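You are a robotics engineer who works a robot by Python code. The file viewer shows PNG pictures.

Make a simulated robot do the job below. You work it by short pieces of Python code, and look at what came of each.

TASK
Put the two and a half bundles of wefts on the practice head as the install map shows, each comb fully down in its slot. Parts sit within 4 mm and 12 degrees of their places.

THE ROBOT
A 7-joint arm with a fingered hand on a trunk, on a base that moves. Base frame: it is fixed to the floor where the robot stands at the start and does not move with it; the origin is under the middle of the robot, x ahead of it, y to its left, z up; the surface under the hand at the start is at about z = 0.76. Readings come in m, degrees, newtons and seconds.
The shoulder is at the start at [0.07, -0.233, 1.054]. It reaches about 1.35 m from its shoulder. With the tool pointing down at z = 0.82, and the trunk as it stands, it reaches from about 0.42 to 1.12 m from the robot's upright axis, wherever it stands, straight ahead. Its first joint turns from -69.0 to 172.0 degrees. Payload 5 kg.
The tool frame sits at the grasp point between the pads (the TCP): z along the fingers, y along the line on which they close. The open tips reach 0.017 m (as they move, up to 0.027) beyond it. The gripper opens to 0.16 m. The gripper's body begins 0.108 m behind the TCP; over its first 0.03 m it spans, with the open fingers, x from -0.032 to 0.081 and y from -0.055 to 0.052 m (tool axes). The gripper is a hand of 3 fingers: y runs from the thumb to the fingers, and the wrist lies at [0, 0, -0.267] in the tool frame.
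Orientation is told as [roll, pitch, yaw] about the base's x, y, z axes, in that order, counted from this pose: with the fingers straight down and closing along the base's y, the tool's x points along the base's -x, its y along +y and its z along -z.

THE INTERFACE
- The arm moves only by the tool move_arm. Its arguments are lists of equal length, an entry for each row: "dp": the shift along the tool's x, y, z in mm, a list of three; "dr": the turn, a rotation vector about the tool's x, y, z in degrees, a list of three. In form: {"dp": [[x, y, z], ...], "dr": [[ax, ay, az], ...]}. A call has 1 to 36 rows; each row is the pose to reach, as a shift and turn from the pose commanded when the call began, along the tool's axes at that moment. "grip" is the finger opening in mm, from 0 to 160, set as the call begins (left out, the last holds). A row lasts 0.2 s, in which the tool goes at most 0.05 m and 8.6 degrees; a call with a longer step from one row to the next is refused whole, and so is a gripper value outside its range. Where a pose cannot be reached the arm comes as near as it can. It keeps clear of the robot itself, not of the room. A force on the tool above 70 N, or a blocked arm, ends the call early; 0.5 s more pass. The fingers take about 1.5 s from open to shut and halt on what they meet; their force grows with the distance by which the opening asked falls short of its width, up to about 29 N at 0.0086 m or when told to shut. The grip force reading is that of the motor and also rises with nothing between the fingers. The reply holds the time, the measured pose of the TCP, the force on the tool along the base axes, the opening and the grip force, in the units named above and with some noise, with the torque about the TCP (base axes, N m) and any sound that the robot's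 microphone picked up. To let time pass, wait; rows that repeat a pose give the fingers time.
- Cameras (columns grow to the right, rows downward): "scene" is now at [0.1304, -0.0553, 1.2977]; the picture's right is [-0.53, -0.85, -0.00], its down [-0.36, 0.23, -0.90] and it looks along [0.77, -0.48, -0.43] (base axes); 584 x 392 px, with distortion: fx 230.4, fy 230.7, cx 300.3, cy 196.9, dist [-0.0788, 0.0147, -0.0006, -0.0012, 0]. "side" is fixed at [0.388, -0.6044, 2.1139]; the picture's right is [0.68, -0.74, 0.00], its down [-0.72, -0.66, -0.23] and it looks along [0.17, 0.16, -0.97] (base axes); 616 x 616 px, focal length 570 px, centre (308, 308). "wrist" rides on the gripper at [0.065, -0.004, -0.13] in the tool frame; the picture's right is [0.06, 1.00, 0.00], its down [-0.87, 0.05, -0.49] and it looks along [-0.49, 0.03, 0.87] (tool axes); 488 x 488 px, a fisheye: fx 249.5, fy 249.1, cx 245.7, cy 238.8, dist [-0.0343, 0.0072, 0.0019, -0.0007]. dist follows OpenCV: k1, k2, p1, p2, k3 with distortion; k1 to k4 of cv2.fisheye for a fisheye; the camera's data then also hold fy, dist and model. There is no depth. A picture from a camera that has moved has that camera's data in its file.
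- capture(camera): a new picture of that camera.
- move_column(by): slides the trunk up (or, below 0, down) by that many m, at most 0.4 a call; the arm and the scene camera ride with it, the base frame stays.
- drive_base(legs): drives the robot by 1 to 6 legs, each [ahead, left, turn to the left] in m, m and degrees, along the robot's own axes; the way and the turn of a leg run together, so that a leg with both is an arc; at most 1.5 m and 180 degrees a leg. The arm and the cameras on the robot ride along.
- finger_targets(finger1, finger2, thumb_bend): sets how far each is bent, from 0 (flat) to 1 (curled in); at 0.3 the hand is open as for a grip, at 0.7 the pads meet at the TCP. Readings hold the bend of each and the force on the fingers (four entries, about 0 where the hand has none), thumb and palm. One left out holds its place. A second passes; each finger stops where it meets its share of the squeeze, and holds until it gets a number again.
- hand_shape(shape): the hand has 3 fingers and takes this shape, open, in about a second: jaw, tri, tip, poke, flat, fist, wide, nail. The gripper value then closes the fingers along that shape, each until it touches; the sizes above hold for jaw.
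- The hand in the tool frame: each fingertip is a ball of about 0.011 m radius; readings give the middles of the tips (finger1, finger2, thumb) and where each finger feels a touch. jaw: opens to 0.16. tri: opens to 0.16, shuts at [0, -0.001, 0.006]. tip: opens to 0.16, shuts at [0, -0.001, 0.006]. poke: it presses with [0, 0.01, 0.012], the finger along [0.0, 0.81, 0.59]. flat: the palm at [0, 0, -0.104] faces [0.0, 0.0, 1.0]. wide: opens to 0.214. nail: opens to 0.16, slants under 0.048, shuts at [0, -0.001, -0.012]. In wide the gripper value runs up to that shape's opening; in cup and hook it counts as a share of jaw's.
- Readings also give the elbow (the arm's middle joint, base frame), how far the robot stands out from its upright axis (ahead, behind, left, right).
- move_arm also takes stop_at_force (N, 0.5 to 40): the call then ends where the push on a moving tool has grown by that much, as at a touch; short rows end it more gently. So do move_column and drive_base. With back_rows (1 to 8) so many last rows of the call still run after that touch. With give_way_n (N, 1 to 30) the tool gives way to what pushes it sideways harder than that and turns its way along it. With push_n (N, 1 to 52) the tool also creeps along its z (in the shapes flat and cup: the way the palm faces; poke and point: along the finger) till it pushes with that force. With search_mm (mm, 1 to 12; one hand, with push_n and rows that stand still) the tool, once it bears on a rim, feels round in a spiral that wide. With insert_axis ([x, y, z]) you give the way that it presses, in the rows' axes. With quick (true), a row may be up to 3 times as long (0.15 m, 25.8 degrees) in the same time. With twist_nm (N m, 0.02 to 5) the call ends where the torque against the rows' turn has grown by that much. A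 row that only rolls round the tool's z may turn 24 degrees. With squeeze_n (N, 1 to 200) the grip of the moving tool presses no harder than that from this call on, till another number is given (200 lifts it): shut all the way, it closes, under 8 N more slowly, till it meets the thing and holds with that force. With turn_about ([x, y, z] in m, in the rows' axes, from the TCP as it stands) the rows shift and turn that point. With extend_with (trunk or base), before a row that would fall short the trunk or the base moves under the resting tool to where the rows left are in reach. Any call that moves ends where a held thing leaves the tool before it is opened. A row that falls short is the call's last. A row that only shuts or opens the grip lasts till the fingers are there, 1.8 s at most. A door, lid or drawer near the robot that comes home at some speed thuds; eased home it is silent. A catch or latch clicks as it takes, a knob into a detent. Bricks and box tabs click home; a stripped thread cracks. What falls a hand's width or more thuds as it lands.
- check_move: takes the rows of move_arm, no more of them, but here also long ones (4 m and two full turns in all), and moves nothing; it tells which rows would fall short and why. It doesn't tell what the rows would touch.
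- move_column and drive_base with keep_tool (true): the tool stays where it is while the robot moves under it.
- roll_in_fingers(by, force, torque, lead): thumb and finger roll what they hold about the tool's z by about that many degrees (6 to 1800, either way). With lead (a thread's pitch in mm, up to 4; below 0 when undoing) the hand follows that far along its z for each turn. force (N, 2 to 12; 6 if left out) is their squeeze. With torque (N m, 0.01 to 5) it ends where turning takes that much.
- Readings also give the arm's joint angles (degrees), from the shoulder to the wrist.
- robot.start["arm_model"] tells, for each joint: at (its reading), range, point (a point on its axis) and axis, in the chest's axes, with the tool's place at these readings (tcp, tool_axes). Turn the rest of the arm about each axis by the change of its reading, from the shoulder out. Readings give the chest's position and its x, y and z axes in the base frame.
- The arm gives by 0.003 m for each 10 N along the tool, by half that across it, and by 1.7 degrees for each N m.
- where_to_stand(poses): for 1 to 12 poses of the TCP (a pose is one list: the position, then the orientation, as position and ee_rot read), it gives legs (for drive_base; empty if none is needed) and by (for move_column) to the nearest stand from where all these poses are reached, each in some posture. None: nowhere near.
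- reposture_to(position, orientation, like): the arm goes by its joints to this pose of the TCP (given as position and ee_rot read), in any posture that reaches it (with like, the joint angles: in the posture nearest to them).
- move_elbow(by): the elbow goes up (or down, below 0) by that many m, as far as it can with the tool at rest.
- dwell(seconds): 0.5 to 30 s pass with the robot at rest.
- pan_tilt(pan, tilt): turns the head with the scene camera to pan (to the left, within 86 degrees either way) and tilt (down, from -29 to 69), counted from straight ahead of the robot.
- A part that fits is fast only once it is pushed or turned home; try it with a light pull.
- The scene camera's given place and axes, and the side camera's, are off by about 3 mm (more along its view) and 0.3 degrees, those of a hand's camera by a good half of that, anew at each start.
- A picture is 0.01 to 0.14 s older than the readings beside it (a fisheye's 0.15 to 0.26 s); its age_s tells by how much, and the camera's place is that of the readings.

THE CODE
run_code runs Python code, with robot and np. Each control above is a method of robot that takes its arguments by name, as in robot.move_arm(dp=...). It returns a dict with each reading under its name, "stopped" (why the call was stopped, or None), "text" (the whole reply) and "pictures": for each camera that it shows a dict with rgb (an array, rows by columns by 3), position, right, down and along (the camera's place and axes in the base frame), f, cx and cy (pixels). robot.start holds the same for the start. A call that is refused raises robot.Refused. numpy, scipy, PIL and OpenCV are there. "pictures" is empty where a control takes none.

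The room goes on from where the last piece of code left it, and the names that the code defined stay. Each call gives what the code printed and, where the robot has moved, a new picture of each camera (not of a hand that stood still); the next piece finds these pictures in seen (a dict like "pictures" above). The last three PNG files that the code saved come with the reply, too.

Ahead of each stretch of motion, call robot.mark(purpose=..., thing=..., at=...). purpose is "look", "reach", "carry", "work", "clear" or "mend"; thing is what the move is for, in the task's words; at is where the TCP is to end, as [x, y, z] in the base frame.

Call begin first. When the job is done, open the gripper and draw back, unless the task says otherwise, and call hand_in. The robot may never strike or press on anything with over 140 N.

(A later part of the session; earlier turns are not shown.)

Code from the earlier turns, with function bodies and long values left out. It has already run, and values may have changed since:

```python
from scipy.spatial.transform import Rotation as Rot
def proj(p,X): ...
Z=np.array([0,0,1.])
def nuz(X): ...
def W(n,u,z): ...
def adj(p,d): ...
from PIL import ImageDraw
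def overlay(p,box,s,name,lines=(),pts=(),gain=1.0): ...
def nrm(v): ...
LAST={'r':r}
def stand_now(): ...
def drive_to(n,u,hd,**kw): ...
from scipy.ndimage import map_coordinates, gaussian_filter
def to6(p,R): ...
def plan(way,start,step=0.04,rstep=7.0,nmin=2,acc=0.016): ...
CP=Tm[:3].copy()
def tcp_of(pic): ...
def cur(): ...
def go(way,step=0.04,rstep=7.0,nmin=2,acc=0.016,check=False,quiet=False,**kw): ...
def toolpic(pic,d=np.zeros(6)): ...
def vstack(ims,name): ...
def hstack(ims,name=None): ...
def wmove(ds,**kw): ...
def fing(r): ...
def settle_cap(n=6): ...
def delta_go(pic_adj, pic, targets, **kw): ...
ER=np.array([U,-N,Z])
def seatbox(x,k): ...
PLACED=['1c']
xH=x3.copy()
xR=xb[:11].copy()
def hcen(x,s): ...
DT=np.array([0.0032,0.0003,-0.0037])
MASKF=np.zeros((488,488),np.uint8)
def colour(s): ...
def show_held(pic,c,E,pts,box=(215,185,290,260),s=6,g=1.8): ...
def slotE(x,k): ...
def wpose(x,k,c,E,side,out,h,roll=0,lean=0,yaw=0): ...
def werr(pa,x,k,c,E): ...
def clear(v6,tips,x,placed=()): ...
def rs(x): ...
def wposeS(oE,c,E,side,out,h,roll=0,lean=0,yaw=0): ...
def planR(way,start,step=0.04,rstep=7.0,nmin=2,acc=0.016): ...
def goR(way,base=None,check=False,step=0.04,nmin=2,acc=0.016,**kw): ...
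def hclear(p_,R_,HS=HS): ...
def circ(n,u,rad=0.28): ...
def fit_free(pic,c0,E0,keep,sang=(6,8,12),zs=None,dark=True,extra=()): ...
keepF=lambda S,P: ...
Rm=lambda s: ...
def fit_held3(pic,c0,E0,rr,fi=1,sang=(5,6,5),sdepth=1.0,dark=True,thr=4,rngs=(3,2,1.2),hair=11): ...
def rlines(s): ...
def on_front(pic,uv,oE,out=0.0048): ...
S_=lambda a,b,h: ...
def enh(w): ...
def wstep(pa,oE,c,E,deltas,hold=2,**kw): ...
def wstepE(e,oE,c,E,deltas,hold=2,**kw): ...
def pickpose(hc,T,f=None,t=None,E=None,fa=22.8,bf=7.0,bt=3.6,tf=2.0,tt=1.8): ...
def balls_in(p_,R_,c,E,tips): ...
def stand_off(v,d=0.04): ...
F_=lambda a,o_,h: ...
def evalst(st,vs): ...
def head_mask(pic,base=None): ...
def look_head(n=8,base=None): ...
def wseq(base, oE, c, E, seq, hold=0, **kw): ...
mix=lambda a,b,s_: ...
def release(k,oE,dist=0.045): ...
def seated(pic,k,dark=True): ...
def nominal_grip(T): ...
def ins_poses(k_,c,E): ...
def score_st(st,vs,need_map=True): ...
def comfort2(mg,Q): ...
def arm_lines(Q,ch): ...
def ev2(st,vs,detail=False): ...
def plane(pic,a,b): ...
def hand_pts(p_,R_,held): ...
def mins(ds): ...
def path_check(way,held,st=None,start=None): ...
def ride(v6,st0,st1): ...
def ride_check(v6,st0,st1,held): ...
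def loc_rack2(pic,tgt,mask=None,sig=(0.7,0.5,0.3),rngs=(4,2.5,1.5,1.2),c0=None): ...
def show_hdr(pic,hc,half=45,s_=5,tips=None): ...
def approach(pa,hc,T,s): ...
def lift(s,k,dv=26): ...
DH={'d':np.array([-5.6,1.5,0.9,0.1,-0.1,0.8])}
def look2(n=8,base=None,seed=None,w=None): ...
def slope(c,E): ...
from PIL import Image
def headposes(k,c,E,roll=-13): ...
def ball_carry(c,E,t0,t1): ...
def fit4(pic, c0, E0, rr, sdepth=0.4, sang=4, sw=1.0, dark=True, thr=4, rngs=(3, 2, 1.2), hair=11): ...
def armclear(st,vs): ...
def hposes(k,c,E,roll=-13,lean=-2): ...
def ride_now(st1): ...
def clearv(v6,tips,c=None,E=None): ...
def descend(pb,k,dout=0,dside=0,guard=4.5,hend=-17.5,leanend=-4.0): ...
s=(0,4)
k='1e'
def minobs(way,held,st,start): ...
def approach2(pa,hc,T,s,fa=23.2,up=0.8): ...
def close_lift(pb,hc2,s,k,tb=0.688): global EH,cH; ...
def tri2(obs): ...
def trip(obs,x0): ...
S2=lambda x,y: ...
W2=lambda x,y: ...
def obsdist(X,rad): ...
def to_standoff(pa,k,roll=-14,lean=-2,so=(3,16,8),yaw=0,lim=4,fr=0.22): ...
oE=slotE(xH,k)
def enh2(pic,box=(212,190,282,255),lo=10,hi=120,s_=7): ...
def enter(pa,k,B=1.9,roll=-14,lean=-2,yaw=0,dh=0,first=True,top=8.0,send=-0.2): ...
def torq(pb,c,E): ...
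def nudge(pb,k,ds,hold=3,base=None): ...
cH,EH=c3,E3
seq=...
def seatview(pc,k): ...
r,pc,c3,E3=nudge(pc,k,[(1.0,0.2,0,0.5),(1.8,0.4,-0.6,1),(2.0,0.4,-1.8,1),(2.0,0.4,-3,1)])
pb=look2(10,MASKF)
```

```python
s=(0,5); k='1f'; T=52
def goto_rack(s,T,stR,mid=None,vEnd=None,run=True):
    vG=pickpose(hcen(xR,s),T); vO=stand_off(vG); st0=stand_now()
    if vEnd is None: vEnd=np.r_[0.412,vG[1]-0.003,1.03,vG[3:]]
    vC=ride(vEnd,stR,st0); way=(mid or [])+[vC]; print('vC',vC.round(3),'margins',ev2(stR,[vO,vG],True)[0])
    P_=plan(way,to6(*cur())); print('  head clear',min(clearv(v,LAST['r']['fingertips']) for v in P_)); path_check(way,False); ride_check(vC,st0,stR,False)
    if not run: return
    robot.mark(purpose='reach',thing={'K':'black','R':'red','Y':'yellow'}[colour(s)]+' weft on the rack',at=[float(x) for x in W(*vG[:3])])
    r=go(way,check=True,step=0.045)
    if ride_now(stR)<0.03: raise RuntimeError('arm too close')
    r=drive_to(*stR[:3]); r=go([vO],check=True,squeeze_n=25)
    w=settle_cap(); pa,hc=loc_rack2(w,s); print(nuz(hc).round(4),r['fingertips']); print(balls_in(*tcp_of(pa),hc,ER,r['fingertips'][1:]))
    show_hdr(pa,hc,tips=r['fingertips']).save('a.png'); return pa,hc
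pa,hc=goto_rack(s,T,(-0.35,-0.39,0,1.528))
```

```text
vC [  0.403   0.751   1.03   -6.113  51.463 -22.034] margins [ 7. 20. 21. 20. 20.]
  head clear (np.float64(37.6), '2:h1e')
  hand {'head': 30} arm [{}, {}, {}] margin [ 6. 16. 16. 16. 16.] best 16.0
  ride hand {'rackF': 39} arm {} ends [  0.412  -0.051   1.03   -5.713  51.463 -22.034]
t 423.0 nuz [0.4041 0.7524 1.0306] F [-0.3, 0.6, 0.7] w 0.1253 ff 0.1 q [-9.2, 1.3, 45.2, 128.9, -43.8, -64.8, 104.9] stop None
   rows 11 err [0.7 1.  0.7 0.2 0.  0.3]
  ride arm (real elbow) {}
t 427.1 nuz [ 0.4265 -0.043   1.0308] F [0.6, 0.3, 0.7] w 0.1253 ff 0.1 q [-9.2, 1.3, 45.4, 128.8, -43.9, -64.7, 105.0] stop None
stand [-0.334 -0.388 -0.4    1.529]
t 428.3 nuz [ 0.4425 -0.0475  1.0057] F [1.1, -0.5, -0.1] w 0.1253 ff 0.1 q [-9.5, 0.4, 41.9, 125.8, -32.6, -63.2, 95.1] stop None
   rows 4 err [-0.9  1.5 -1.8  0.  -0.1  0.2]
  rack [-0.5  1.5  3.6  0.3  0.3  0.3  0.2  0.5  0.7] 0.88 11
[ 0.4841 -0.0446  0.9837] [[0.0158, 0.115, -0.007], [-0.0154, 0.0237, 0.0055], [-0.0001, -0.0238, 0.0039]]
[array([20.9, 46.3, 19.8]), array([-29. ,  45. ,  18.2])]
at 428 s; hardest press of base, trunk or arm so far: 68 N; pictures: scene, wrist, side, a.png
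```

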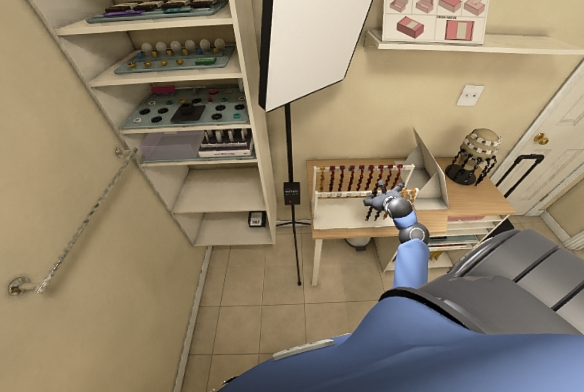

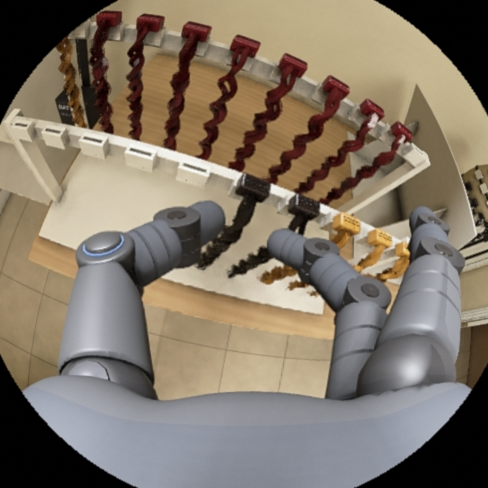

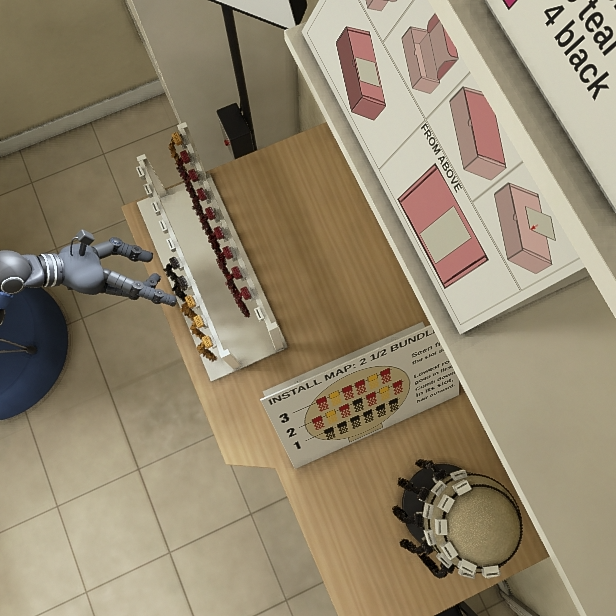

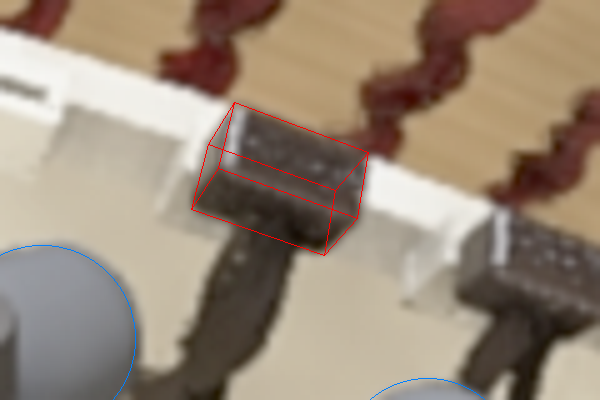

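```python
fR=np.array([-0.0152,0.025,0.0065])
def approach2(pa,hc,T,s,fa=21.9,up=0.6):
    vG=pickpose(hc+Z*up*1e-3,T,f=fR,bf=6.3,bt=3.6,tf=1.5,tt=2.3,fa=fa)
    r=delta_go(pa,None,[stand_off(vG,0.015),vG],step=0.014,acc=0.012); print('  ff',r['finger forces'])
    w=settle_cap(8); pb,hc2=loc_rack2(w,s,c0=hc,sig=(0.5,0.4,0.2)); B=balls_in(*tcp_of(pb),hc2,ER,[fR,r['fingertips'][2]]); print('  balls',B)
    show_hdr(pb,hc2,tips=[None,fR,r['fingertips'][2]]).save('a.png')
    return pb,hc2,B
pb,hc2,Bl=approach2(pa,hc,T,s)
```

```text
t 429.8 nuz [ 0.4797 -0.0475  0.9897] F [-0.4, 0.9, 0.4] w 0.1253 ff 0.6 q [-7.3, 1.8, 40.6, 121.0, -29.4, -60.7, 92.1] stop None
  ff [0.0, 1.2, 0.0, 0.1, 0.0, 0.0]
  rack [-1.1  3.6  1.4  0.   0.4 -0.2 -1.8  0.1  0. ] 0.69 8
  balls [array([23.4,  8. ,  3.8]), array([-27.8,   8.2,   2.6])]
at 431 s; hardest press of base, trunk or arm so far: 68 N; pictures: scene, wrist, side, a.png
```

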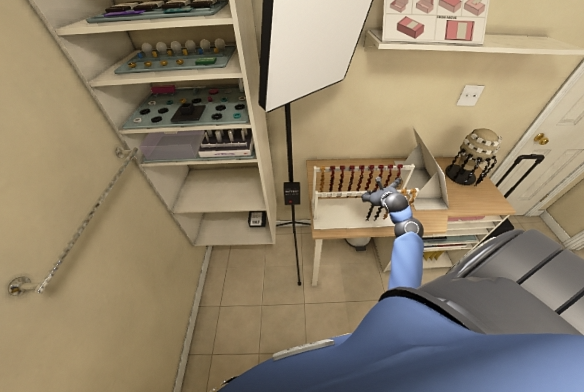

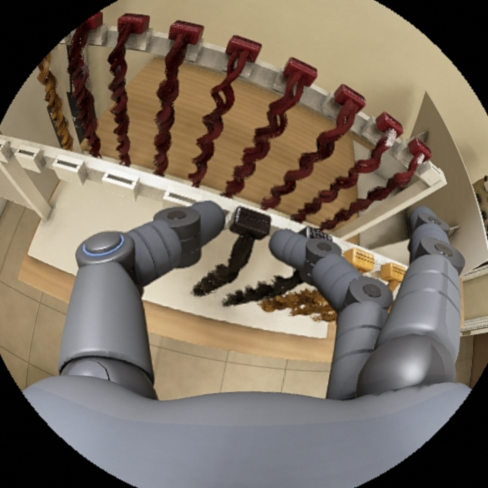

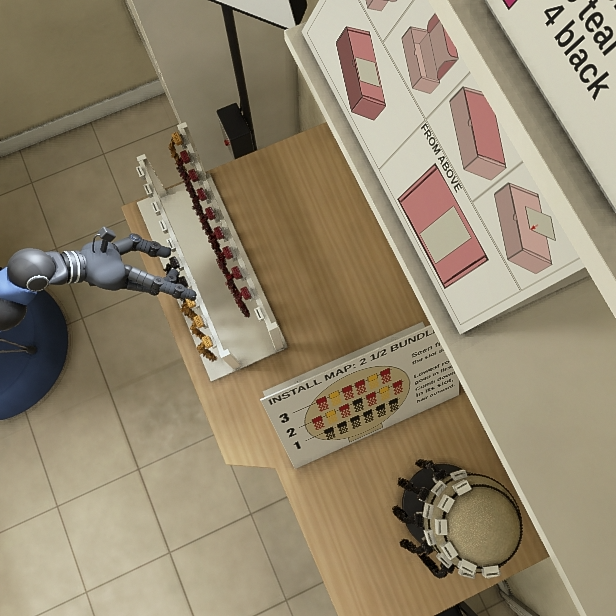

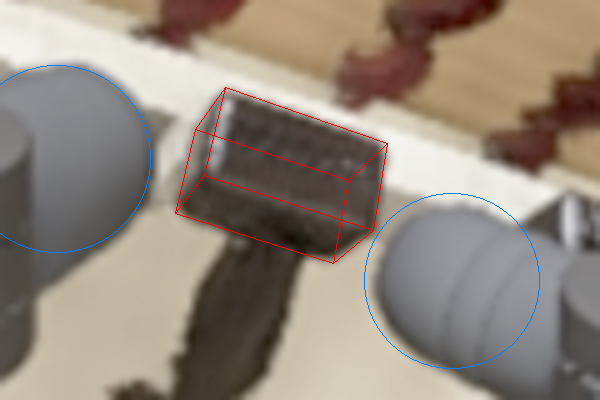

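```python
r=wmove([S_(-0.8,-0.7,0),S_(-1.4,-1.6,-0.2)]); print(r['finger forces'])
def close2(hc2,s,f2=0.646,tb=0.688):
    global cH,EH
    r=robot.finger_targets(finger2=f2,thumb_bend=tb); LAST['r']=r; fing(r); print('  ',r['wrist_force'],r['bend'],r['finger_force'])
    w=settle_cap(8); pc,hc3=loc_rack2(w,s,c0=hc2,sig=(1,0.6,0.3)); print('  balls',balls_in(*tcp_of(pc),hc3,ER,r['fingertips'][1:]))
    p_,R_=tcp_of(pc); cH=R_.T@(hc3-p_); EH=ER@R_; print('  cH',cH.round(4))
    show_hdr(pc,hc3,tips=r['fingertips']).save('a.png'); return r,hc3
r,hc3=close2(hc2,s)
```

```text
t 431.5 nuz [ 0.4828 -0.0482  0.9892] F [-0.3, 1.5, 0.1] w 0.1253 ff 1.4 q [-7.2, 1.9, 40.2, 120.8, -28.5, -60.8, 91.4] stop None
[0.0, 2.4, 0.0, 0.0, 0.0, 0.0]
    {'finger forces': [0.0, 10.7, 0.0, 0.1, 4.9, 0.0], 'fingertips': [[0.0158, 0.115, -0.007], [-0.0142, 0.025, 0.0059], [-0.0001, -0.0144, 0.0032]]}
   [-0.1, 4.0, 0.9] [0.1, 0.63, 0.68] 7.7
  rack [-1.5  3.7  1.8  0.   0.2  0.1 -3.9  2.6 -0. ] 0.82 8
  balls [array([24.7,  2.5,  4.1]), array([-17.2,   1.9,   4.9])]
  cH [-0.0047  0.0011  0.0051]
at 433 s; hardest press of base, trunk or arm so far: 68 N; pictures: scene, wrist, side, a.png
```

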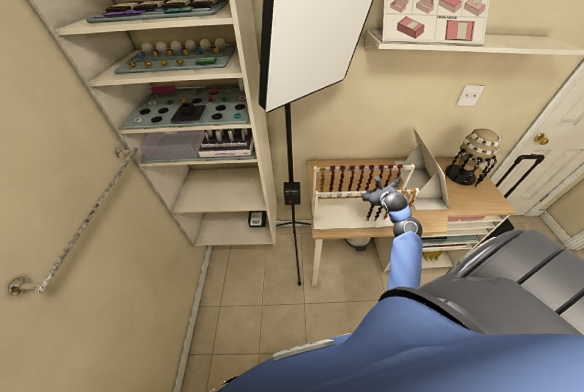

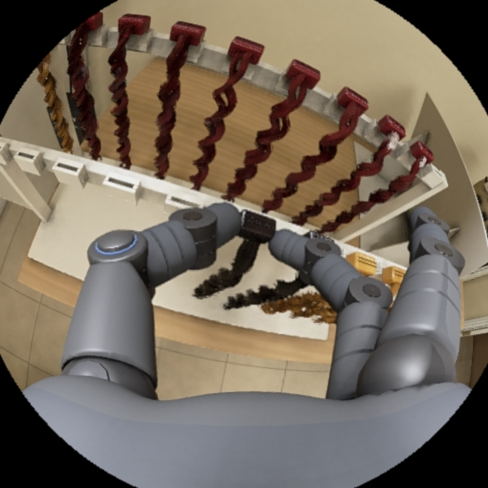

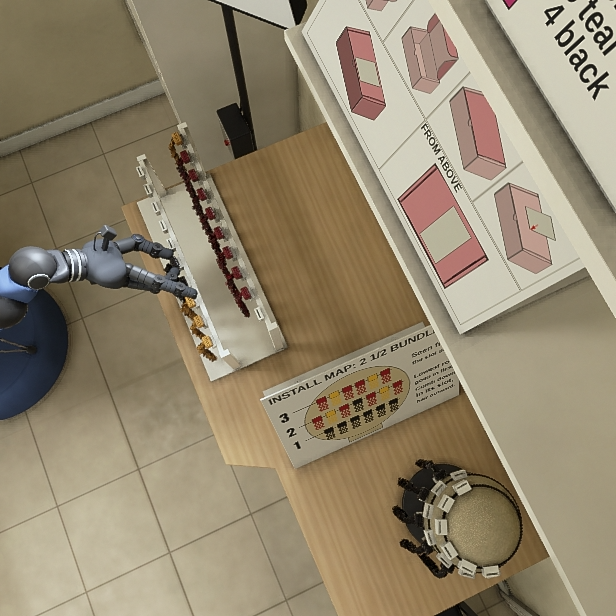

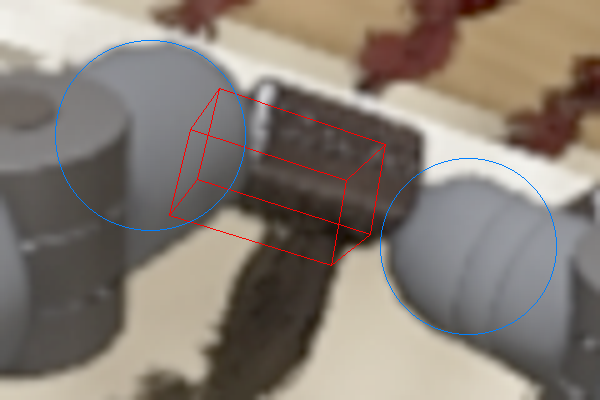

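```python
def c_from_balls(tips,E,b=5.2,t=2.8):
    m=(np.array(tips[1])+np.array(tips[2]))/2+DT; return m-np.array([0,b,t])*1e-3@E
w=settle_cap(8); p_,R_=tcp_of(pb); 
pc,_=loc_rack2(w,s,c0=hc,sig=(0.01,0.01,0.01)); p_,R_=tcp_of(pc); EH=ER@R_
c0=R_.T@(hc-p_); print(c0.round(4),c_from_balls(r['fingertips'],EH).round(4))
cH,E_,pts=fit4(w,c0,EH,r,sw=0.5,sdepth=0.2,rngs=(4,3,2,1.2)); im=show_held(w,cH,E_,pts); print('rel. rack',(ER@(p_+R_@cH-hc)*1e3).round(1))
r=lift(s,k); w=settle_cap(10)
c2,E2,pts=fit4(w,cH,E_,r,sw=0.5,rngs=(4,3,2,1.2)); c2,E2,pts=fit4(w,c2,E2,r,sw=0.5)
hstack([im,show_held(w,c2,E2,pts)]).save('a.png')
```

```text
rack [-2.6  3.4  1.5  0.   0.   0.3  0.  -0.   0. ] 0.85 8
[-0.0045  0.0066  0.0077] [-0.0029  0.0056  0.0067]
  held [-0.0039  0.0062  0.008 ] d [-0.5 -0.5  0.2] [-0.5 -0. ] sd 0.58 45 balls [array([20. ,  6.1,  3.7]), array([-21.9,   5.4,   4.6])]
rel. rack [-0.5 -0.5  0.2]
t 434.9 nuz [ 0.4652 -0.0486  1.0187] F [0.5, -0.1, -0.9] w 0.1196 ff 1.3 q [-6.6, 1.5, 43.2, 124.7, -37.4, -63.6, 98.1] stop None
    {'finger forces': [0.0, 1.3, 0.1, 0.0, 1.2, 0.0], 'fingertips': [[0.0158, 0.115, -0.007], [-0.0145, 0.0213, 0.0062], [0.0, -0.018, 0.006]]}
  held [-0.0042  0.0055  0.0079] d [-0.6  0.3 -0.4] [-0.9  0.1] sd 0.85 38 balls [array([17.1,  6.5,  2.4]), array([-24.7,   3. ,   2.6])]
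  held [-0.0042  0.0056  0.0079] d [0. 0. 0.] [-0.   0.1] sd 0.83 37 balls [array([17.1,  6.4,  2.3]), array([-24.7,   3.1,   2.6])]
at 435 s; hardest press of base, trunk or arm so far: 68 N; pictures: scene, wrist, side, a.png
```

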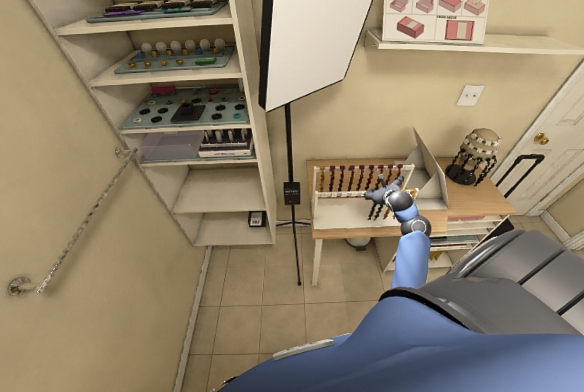

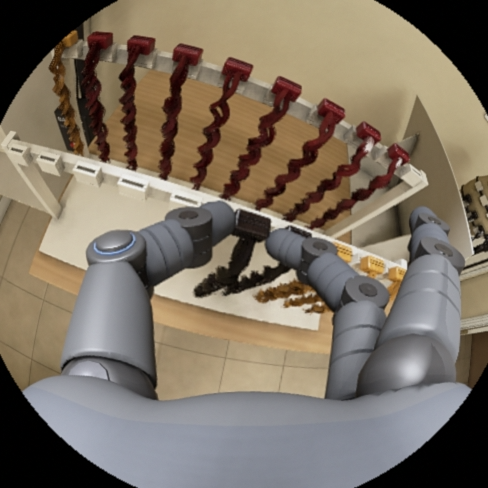

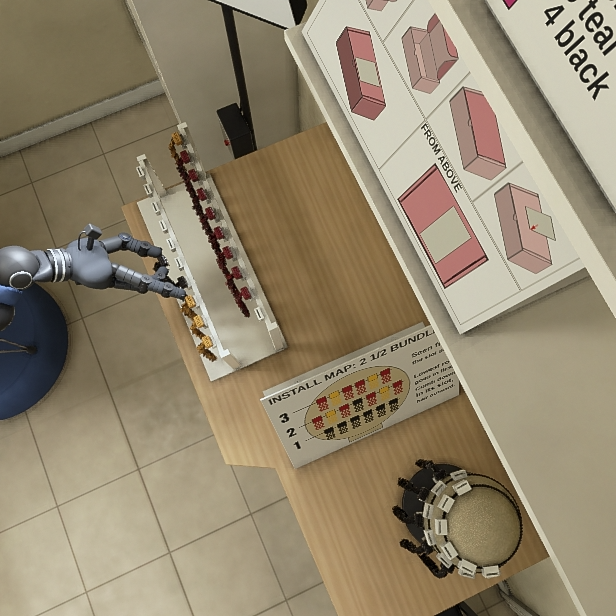

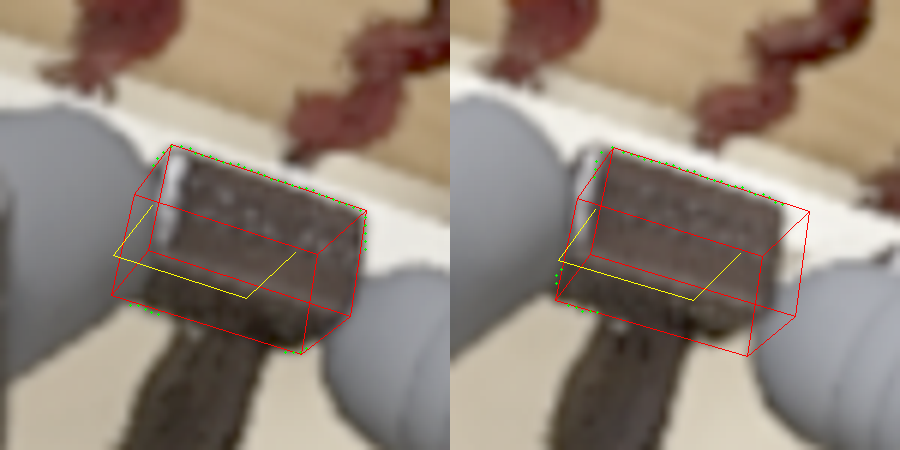

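```python
print(LAST['r']['bend'])
r=robot.finger_targets(finger2=0.648,thumb_bend=0.69); LAST['r']=r; fing(r); print(r['bend'],r['finger_force'])
w=settle_cap(10)
c0=c_from_balls(r['fingertips'],E_); c0=c0+(cH-c0)@nrm(cH-CP)*nrm(cH-CP)
c2,E2,pts=fit4(w,c0,E_,r,sw=0.5,rngs=(4,3,2,1.2)); c2,E2,pts=fit4(w,c2,E2,r,sw=0.5)
hstack([im,show_held(w,c2,E2,pts)]).save('a.png')
```

```text
[0.1, 0.64, 0.68]
    {'finger forces': [0.0, 6.9, 0.0, 0.0, 7.0, 0.1], 'fingertips': [[0.0158, 0.115, -0.007], [-0.0152, 0.0231, 0.0072], [-0.0001, -0.0143, 0.0035]]}
[0.1, 0.64, 0.67] 7.3
  held [-0.0038  0.0042  0.0082] d [-0.5  0.1 -0.2] [ 0.7 -0.1] sd 0.77 40 balls [array([20.5,  5.7,  2.3]), array([-19.9,   5.2,   5. ])]
  held [-0.0038  0.0042  0.0083] d [ 0.  -0.1 -0.1] [ 0.  -0.1] sd 0.77 40 balls [array([20.4,  5.7,  2.5]), array([-20. ,   5.3,   5. ])]
at 436 s; hardest press of base, trunk or arm so far: 68 N; pictures: scene, wrist, side, a.png
```

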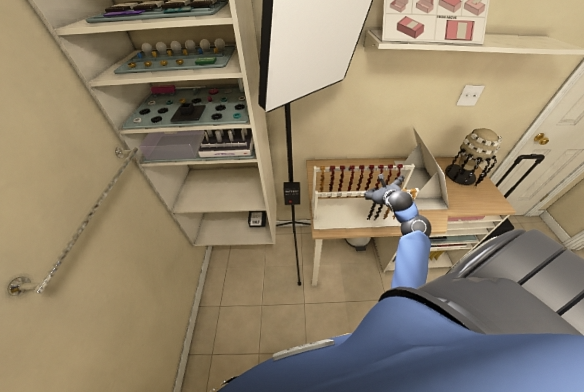

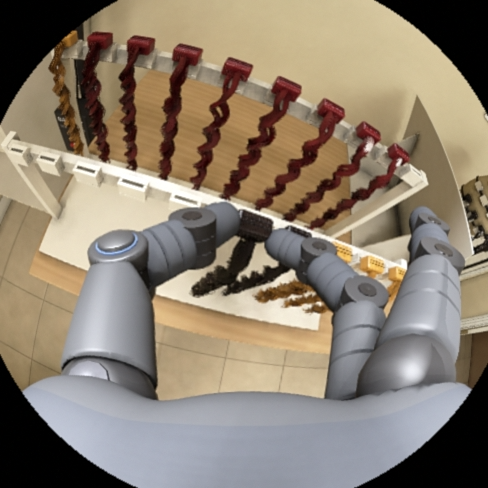

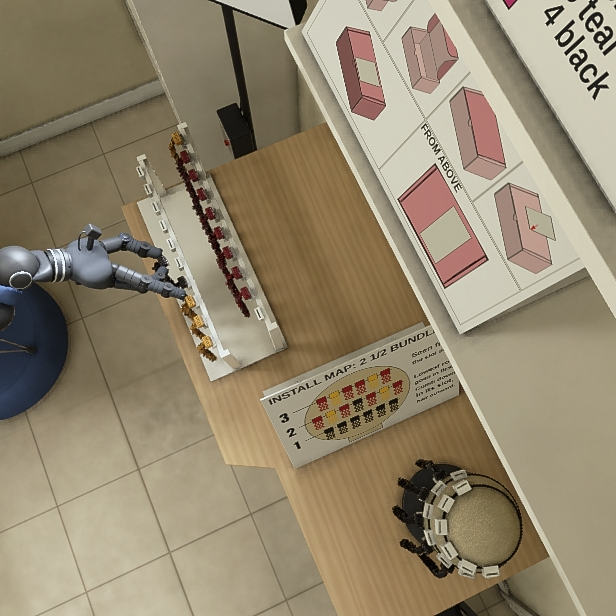

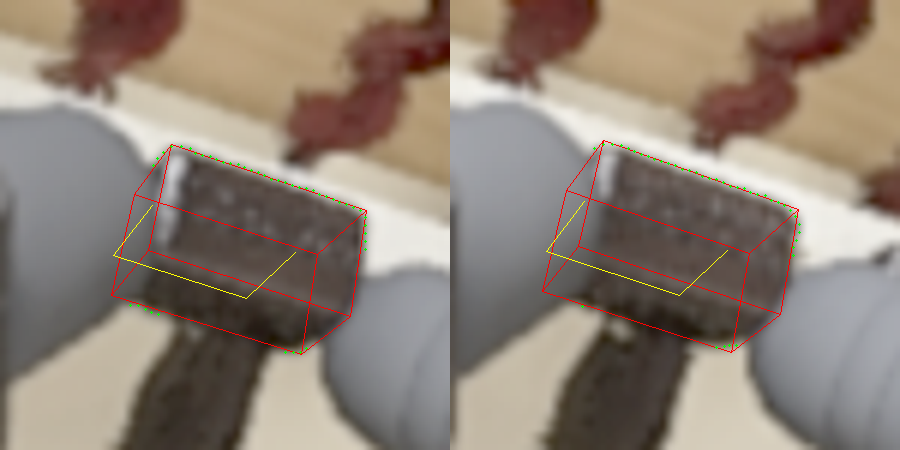

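```python
import matplotlib
def prof(pic,c,E,a0,a1):
    tp=toolpic(pic); g=pic['rgb'].astype(float).mean(2); vd=nrm(c-CP); dn=nrm(np.cross(vd,E[0])); dn*=np.sign(dn@E[1]); ts=np.arange(-12,12.01,0.2)
    out=[]
    for a in np.linspace(a0,a1,12):
        q=proj(tp,[c+E[0]*a*1e-3+dn*t*1e-3 for t in ts]); out.append(map_coordinates(g,[q[:,1],q[:,0]],order=3))
    return ts,np.mean(out,0)
def plotlines(curves,ymax=120,W_=700,H_=300):
    im=Image.new('RGB',(W_,H_),'white'); d=ImageDraw.Draw(im)
    for t in range(-12,13,2): x=(t+12)/24*W_; d.line([(x,0),(x,H_)],fill=(220,220,220)); d.text((x+2,2),str(t),fill='black')
    for (ts,v),col in curves: d.line([((t+12)/24*W_,H_-min(y,ymax)/ymax*H_) for t,y in zip(ts,v)],fill=col,width=2)
    return im
vstack([plotlines([(prof(pc,cH,E_,-4,6),'blue'),(prof(w,c2,E2,-4,6),'red')],100),plotlines([(prof(pc,cH,E_,6,8.5),'blue'),(prof(w,c2,E2,6,8.5),'red')],220)]).save('a.png')
vd=nrm(c2-CP); dn=nrm(np.cross(vd,E2[0])); dn*=np.sign(dn@E2[1]); print(E2@dn,E2@vd)
```

```text
Traceback (most recent call last):
  File "code251", line 1, in <module>
    import matplotlib
ModuleNotFoundError: No module named 'matplotlib'
at 436 s; hardest press of base, trunk or arm so far: 68 N; pictures: none, as the robot has not moved
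```

```python
def prof(pic,c,E,a0,a1):
    tp=toolpic(pic); g=pic['rgb'].astype(float).mean(2); vd=nrm(c-CP); dn=nrm(np.cross(vd,E[0])); dn*=np.sign(dn@E[1]); ts=np.arange(-12,12.01,0.2)
    out=[]
    for a in np.linspace(a0,a1,12):
        q=proj(tp,[c+E[0]*a*1e-3+dn*t*1e-3 for t in ts]); out.append(map_coordinates(g,[q[:,1],q[:,0]],order=3))
    return ts,np.mean(out,0)
def plotlines(curves,ymax=120,W_=700,H_=250):
    im=Image.new('RGB',(W_,H_),'white'); d=ImageDraw.Draw(im)
    for t in range(-12,13,2): x=(t+12)/24*W_; d.line([(x,0),(x,H_)],fill=(220,220,220)); d.text((x+2,2),str(t),fill='black')
    for (ts,v),col in curves: d.line([((t+12)/24*W_,H_-min(y,ymax)/ymax*H_) for t,y in zip(ts,v)],fill=col,width=2)
    return im
vstack([plotlines([(prof(pc,cH,E_,-4,6),'blue'),(prof(w,c2,E2,-4,6),'red')],110),plotlines([(prof(pc,cH,E_,6,8.5),'blue'),(prof(w,c2,E2,6,8.5),'red')],240)]).save('a.png')
vd=nrm(c2-CP); dn=nrm(np.cross(vd,E2[0])); dn*=np.sign(dn@E2[1]); print(E2@dn,E2@vd)
```

```text
Traceback (most recent call last):
  File "code252", line 12, in <module>
    vstack([plotlines([(prof(pc,cH,E_,-4,6),'blue'),(prof(w,c2,E2,-4,6),'red')],110),plotlines([(prof(pc,cH,E_,6,8.5),'blue'),(prof(w,c2,E2,6,8.5),'red')],240)]).save('a.png')
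    ~~~~~~^^^^^^^^^^^^^^^^^^^^^^^^^^^^^^^^^^^^^^^^^^^^^^^^^^^^^^^^^^^^^^^^^^^^^^^^^^^^^^^^^^^^^^^^^^^^^^^^^^^^^^^^^^^^^^^^^^^^^^^^^^^^^^^^^^^^^^^^^^^^^^^^^^^^^^^
TypeError: vstack() missing 1 required positional argument: 'name'
at 436 s; hardest press of base, trunk or arm so far: 68 N; pictures: none, as the robot has not moved
```

```python
hstack([plotlines([(prof(pc,cH,E_,-4,6),'blue'),(prof(w,c2,E2,-4,6),'red')],110,500),plotlines([(prof(pc,cH,E_,6,8.5),'blue'),(prof(w,c2,E2,6,8.5),'red')],240,500)]).save('a.png')
vd=nrm(c2-CP); dn=nrm(np.cross(vd,E2[0])); dn*=np.sign(dn@E2[1]); print(E2@dn,E2@vd)
```

```text
[-0.      0.8893 -0.4573] [ 0.2443 -0.4435 -0.8624]
at 436 s; hardest press of base, trunk or arm so far: 68 N; pictures: a.png
```

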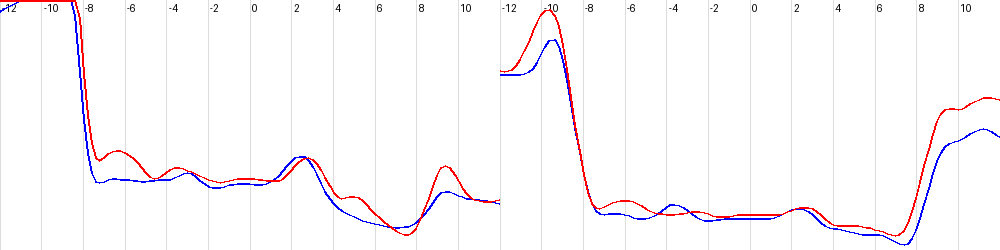

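```python
leanE=lambda E,a:E@Rot.from_rotvec(np.radians(a*E[0])).as_matrix().T
cH,EH=c2,leanE(E2,3.0); tips=LAST['r']['fingertips']
for roll,lean in [(-12,0),(-11,3),(12,0)]:
    hp=hposes(k,cH,EH,roll,lean); print(roll,lean,np.round(hp[1],3),clear(hp[1],tips,xH,PLACED),'||',clear(wpose(xH,k,cH,EH,2.5*np.sign(-roll),2,5,roll,lean),tips,xH,PLACED),'||',clear(hp[2],tips,xH,PLACED))
hp=hposes(k,cH,EH,-12,2)
for st1 in [(-0.2,0.85,0),(-0.2,0.7,0),(-0.2,0.6,0),(-0.3,0.7,0),(-0.1,0.7,0),(-0.2,0.7,-15),(-0.2,0.55,-15),(-0.1,0.55,0),(-0.3,0.55,0)]:
    print('  ',st1,armclear(st1+(1.528,),hp))
```

```text
-12 0 [  0.762   0.751   0.988  53.313  51.028 -37.243]  29.4 head |   5.0 2g   |   8.2 head ||  32.9 head |   3.4 2g   |   7.6 head ||  28.0 head |   4.8 1f   |   5.4 head
-11 3 [  0.762   0.753   0.988  54.921  53.684 -35.124]  33.1 head |   7.0 2g   |   9.4 head ||  36.6 head |   5.0 2g   |   8.8 head ||  28.0 head |   4.8 1f   |   5.4 head
12 0 [ 0.774  0.756  0.991 73.739 49.139 -5.881]  41.9 head |   8.8 head |   4.0 2f   ||  40.7 head |   8.1 head |   1.3 2f   ||  28.0 head |   4.8 1f   |   5.4 head
   (-0.2, 0.85, 0)   6 head157 |  16 head157 |  27 head157 |  39 head157
   (-0.2, 0.7, 0)  -3 head157 |   8 head157 |  20 head157 |  34 head157
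   (-0.2, 0.6, 0)  -8 head158 |   3 head157 |  16 head157 |  30 head158
   (-0.3, 0.7, 0)   4 head157 |  12 head157 |  21 head157 |  33 head158
   (-0.1, 0.7, 0)  -9 head158 |   4 head157 |  19 head157 |  34 head157
   (-0.2, 0.7, -15)   2 head157 |  11 head157 |  22 head157 |  35 head158
   (-0.2, 0.55, -15)  -4 head158 |   5 head158 |  16 head158 |  29 head158
   (-0.1, 0.55, 0) -18 head160 |  -2 head157 |  12 head157 |  28 head157
   (-0.3, 0.55, 0)  -1 head158 |   6 head158 |  15 head158 |  27 head158
at 436 s; hardest press of base, trunk or arm so far: 68 N; pictures: none, as the robot has not moved
```

```python
for st1 in [(-0.25,0.8,-15),(-0.3,0.85,0),(-0.25,0.9,0),(-0.3,0.75,-15)]: print('  ',st1,armclear(st1+(1.528,),hp))
st0=stand_now(); st1=(-0.3,0.85,0,1.528); vC=np.array([0.41,-0.06,1.04,15,52,-27])
print(ev2(st0,[vC,vC],True)); ride_check(vC,st0,st1,True); path_check([vC],True)
path_check([wpose(xH,k,cH,EH,0,120,20,-12,2),hp[0]],True,st1,ride(vC,st0,st1))
```

```text
(-0.25, 0.8, -15)  12 head157 |  18 head157 |  27 head157 |  37 head157
   (-0.3, 0.85, 0)  13 head157 |  19 head157 |  27 head157 |  38 head157
   (-0.25, 0.9, 0)  13 head157 |  20 head157 |  29 head157 |  40 head157
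   (-0.3, 0.75, -15)  14 head157 |  18 head157 |  25 head157 |  35 head158
(array([ 1., 18., 17., 17., 16.]), array([0.4, 0.4, 0.4, 0.4, 0.4]), array([-17.,  17.,  46., 126., -66., -43., 119.]))
  ride hand {'rackF': 38} arm {} ends [  0.446   1.173   1.04   15.4    52.    -27.   ]
  hand {'rackF': -4} arm [{}, {}, {}] margin [ 1. 18. 17. 17. 16.] best 18.0
  hand {'head': 8} arm [{}, {}, {}] margin [-1. 15. 18. 17. 17.] best 18.0
at 436 s; hardest press of base, trunk or arm so far: 68 N; pictures: none, as the robot has not moved
```

```python
st1=(-0.3,0.82,0,1.528)
r=go([vC],check=True); r=drive_to(*st1[:3]); fing(r)
pa=look2(seed=np.zeros(6)); print(werr(pa,xH,k,cH,EH))
oE=slotE(xH,k)
```

```text
t 438.1 nuz [ 0.4094 -0.0602  1.0402] F [1.1, 0.8, -0.6] w 0.1166 ff 6.9 q [-15.1, 14.7, 47.6, 127.5, -69.6, -44.2, 119.7] stop None
   rows 7 err [ 0.3 -1.1 -0.3  0.4  0.3  0.5]
t 446.2 nuz [0.4451 1.1396 1.0401] F [-1.0, 1.0, -0.9] w 0.1166 ff 7.5 q [-15.0, 14.8, 47.6, 127.5, -69.7, -44.2, 119.9] stop None
stand [-0.305  0.826  0.7    1.526]
    {'finger forces': [0.0, 7.0, 0.1, 0.0, 7.1, 0.0], 'fingertips': [[0.0158, 0.115, -0.007], [-0.0142, 0.0223, 0.0067], [-0.0001, -0.0143, 0.0035]]}
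  head [ 0.4  0.3  0.  -0.  -0.   0.1] step [0.4 0.3 0. ] 0.67 19 73
[-145.5  487.7   51.4   -5.     1.1  -43.8]
at 447 s; hardest press of base, trunk or arm so far: 68 N; pictures: scene, wrist, side
```

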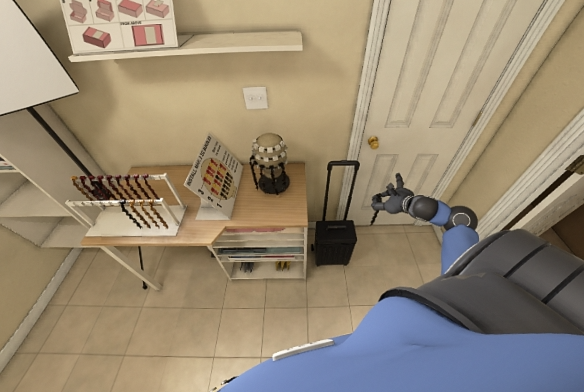

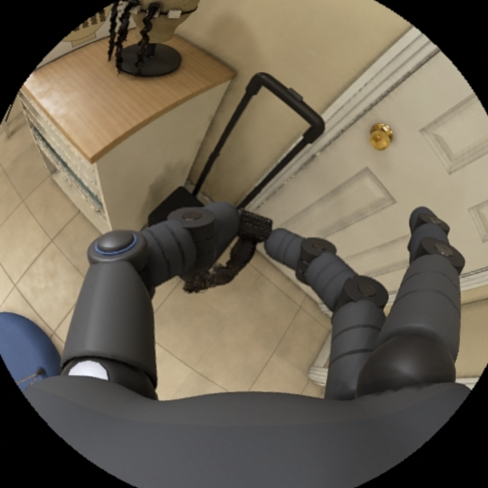

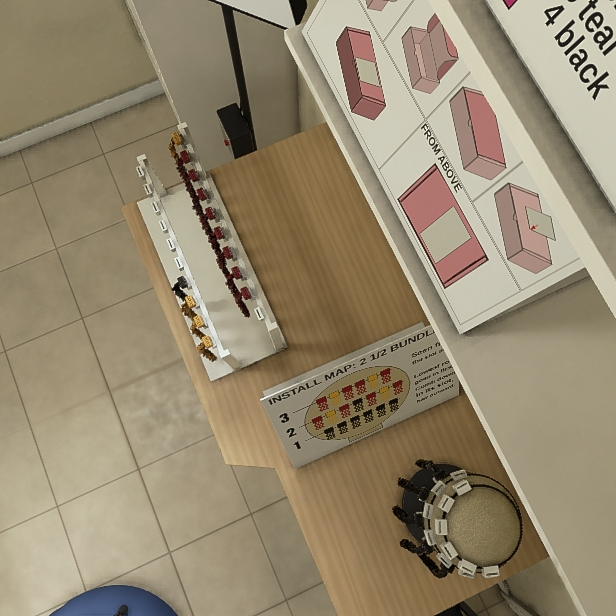

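```python
DH['d']=np.array([-1.5,-1,-0.3,0,0,0.4]); pa=adj(settle_cap(6),DH['d'])
pa=to_standoff(pa,k,roll=-12,lean=4,yaw=0,so=(3,25,8),fr=0.25)
```

```text
clear (np.float64(24.1), 'W:2g')
  arm   0 head205 |  17 head205 |  17 head205 |  17 head205
  hand {'head': 12}
t 450.9 nuz [0.7598 0.7776 0.9965] F [-0.3, 0.3, -0.3] w 0.1166 ff 7.0 q [25.5, 22.3, 8.8, 77.5, -61.1, -31.8, 81.3] stop None
    {'finger forces': [0.0, 7.0, 0.1, 0.0, 7.0, 0.0], 'fingertips': [[0.0158, 0.115, -0.007], [-0.0142, 0.0223, 0.0067], [-0.0001, -0.0143, 0.0035]]}
  head [ 0.2 -0.8  0.1  0.  -0.3  0.9] step [1.7 0.2 0.4] 0.62 84 85
[  7.9  23.3   9.  -12.3   4.6   0.4]
  held [-0.0039  0.0038  0.0084] d [-0.4  0.  -0.3] [-1.3 -0.1] sd 0.73 34 balls [array([19.6,  5.9,  3.6]), array([-19.6,   4.6,   5.7])]
at 451 s; hardest press of base, trunk or arm so far: 68 N; pictures: scene, wrist, side, a.png
```

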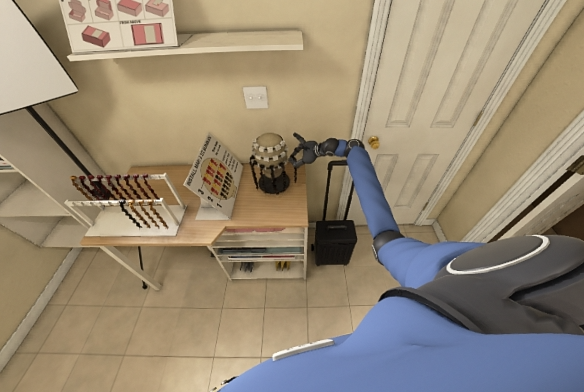

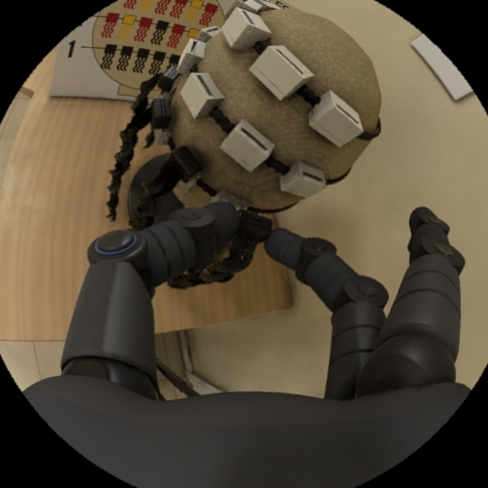

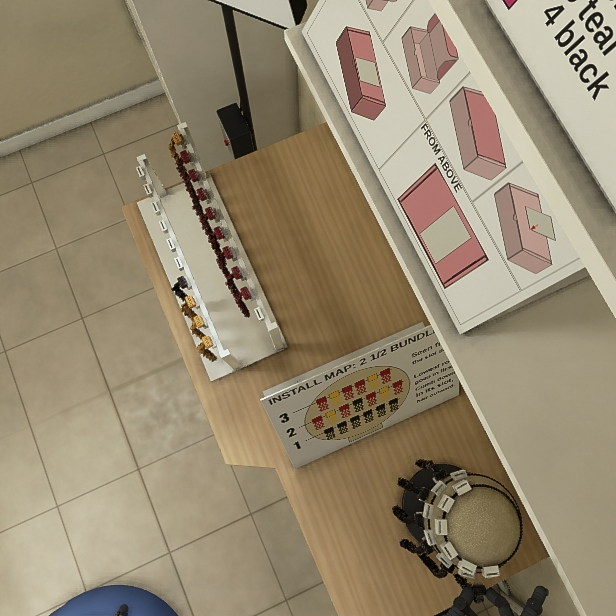

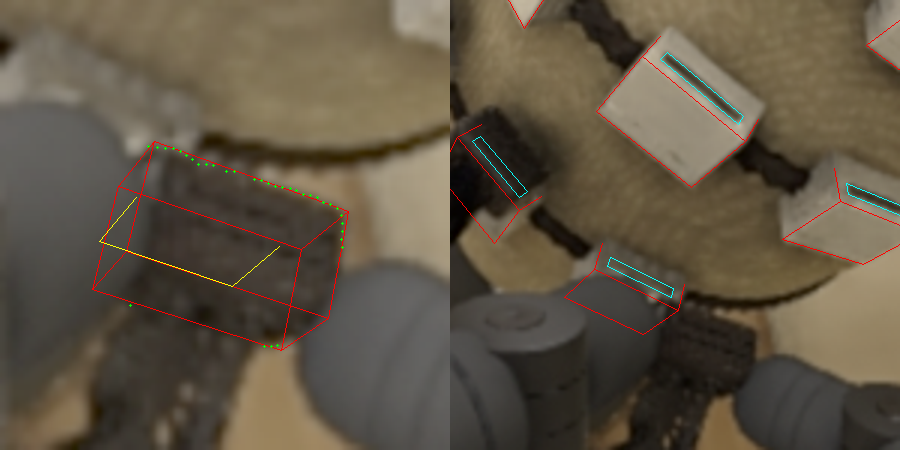

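```python
robot.mark(purpose='carry',thing='black weft into slot 1f',at=[float(x) for x in W(*wpose(xH,k,cH,EH,0,0,-15)[:3])])
r,base,pb=enter(pa,k,B=2.0,roll=-12,lean=3,yaw=0,top=7.5,send=0.0)
```

```text
clear (np.float64(4.0), '2:2g')
t 453.1 F [2.45 1.71 3.87] mean ff 8.6 6.1 tips [[22.8, 6.9], [-14.8, 3.1]] None
  head [-0.  -1.6 -0.2 -0.1 -0.3  0.7] step [-0.2 -0.8 -0.3] 0.67 58 59
[  0.9   3.9   1.7 -12.1   2.7  -0.2]
  held [-0.0042  0.0053  0.0081] d [1.2 0.2 0.2] [-0.9 -0.1] sd 1.18 33 balls [array([18.8,  5.8,  2.8]), array([-21.7,   4.9,   5.3])]
[  2.    4.2   2.1 -12.4   2.3   0.6]
at 453 s; hardest press of base, trunk or arm so far: 68 N; pictures: scene, wrist, side, a.png
```

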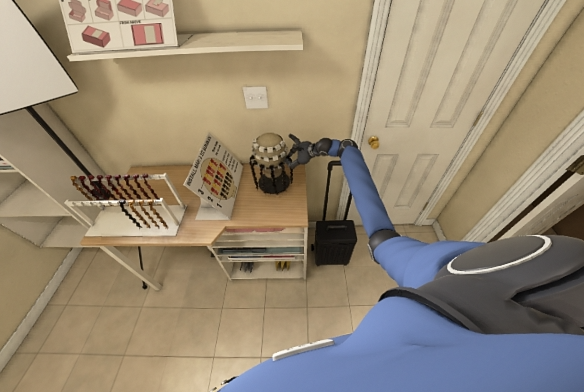

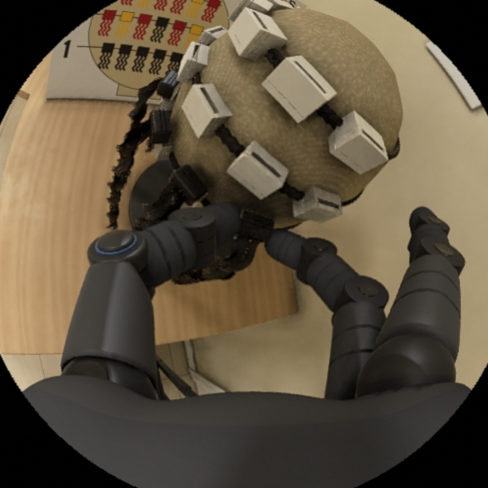

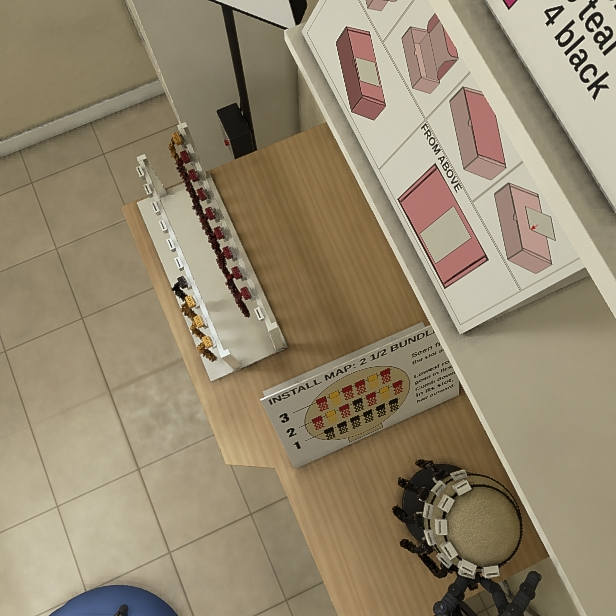

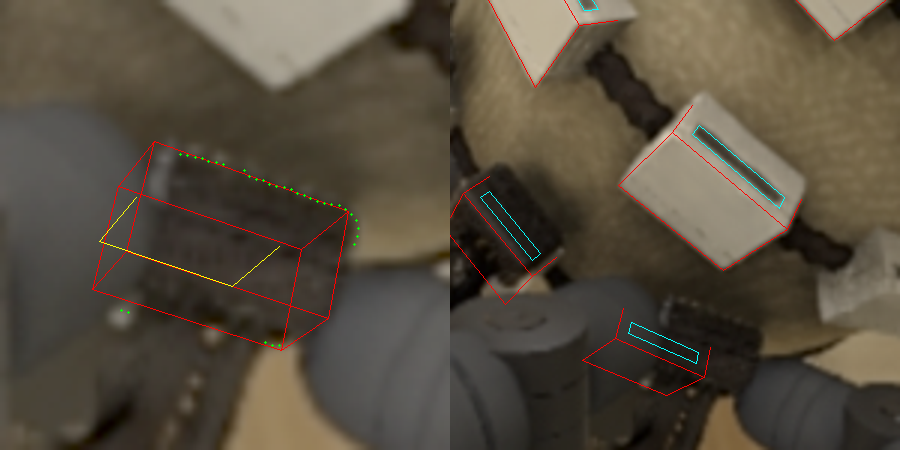

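```python
r,pb,c3,E3=nudge(pb,k,[(0.9,0.3,0.2),(2.2,0.6,0.1)])
```

```text
t 454.4 F [0.51 1.14 3.28] mean ff 8.1 7.4 tips [[22.8, 6.9], [-14.8, 3.1]] None
   [0.1, 0.64, 0.67] [-0.04, -0.05, -0.02]
  head [-0.2  0.1 -0.5 -0.1 -0.3  0.6] step [-0.2  1.7 -0.4] 0.59 73 75
[  1.6   4.5   1.3 -11.9   2.7  -0.2]
  held [-0.004   0.005   0.0084] d [ 0.8 -0.1 -0. ] [-0.7  0. ] sd 0.9 36 balls [array([19.2,  6. ,  3. ]), array([-21.3,   5.3,   5.5])]
[  2.4   4.5   1.5 -12.2   2.4   0.4]
at 455 s; hardest press of base, trunk or arm so far: 68 N; pictures: scene, wrist, side, a.png
```

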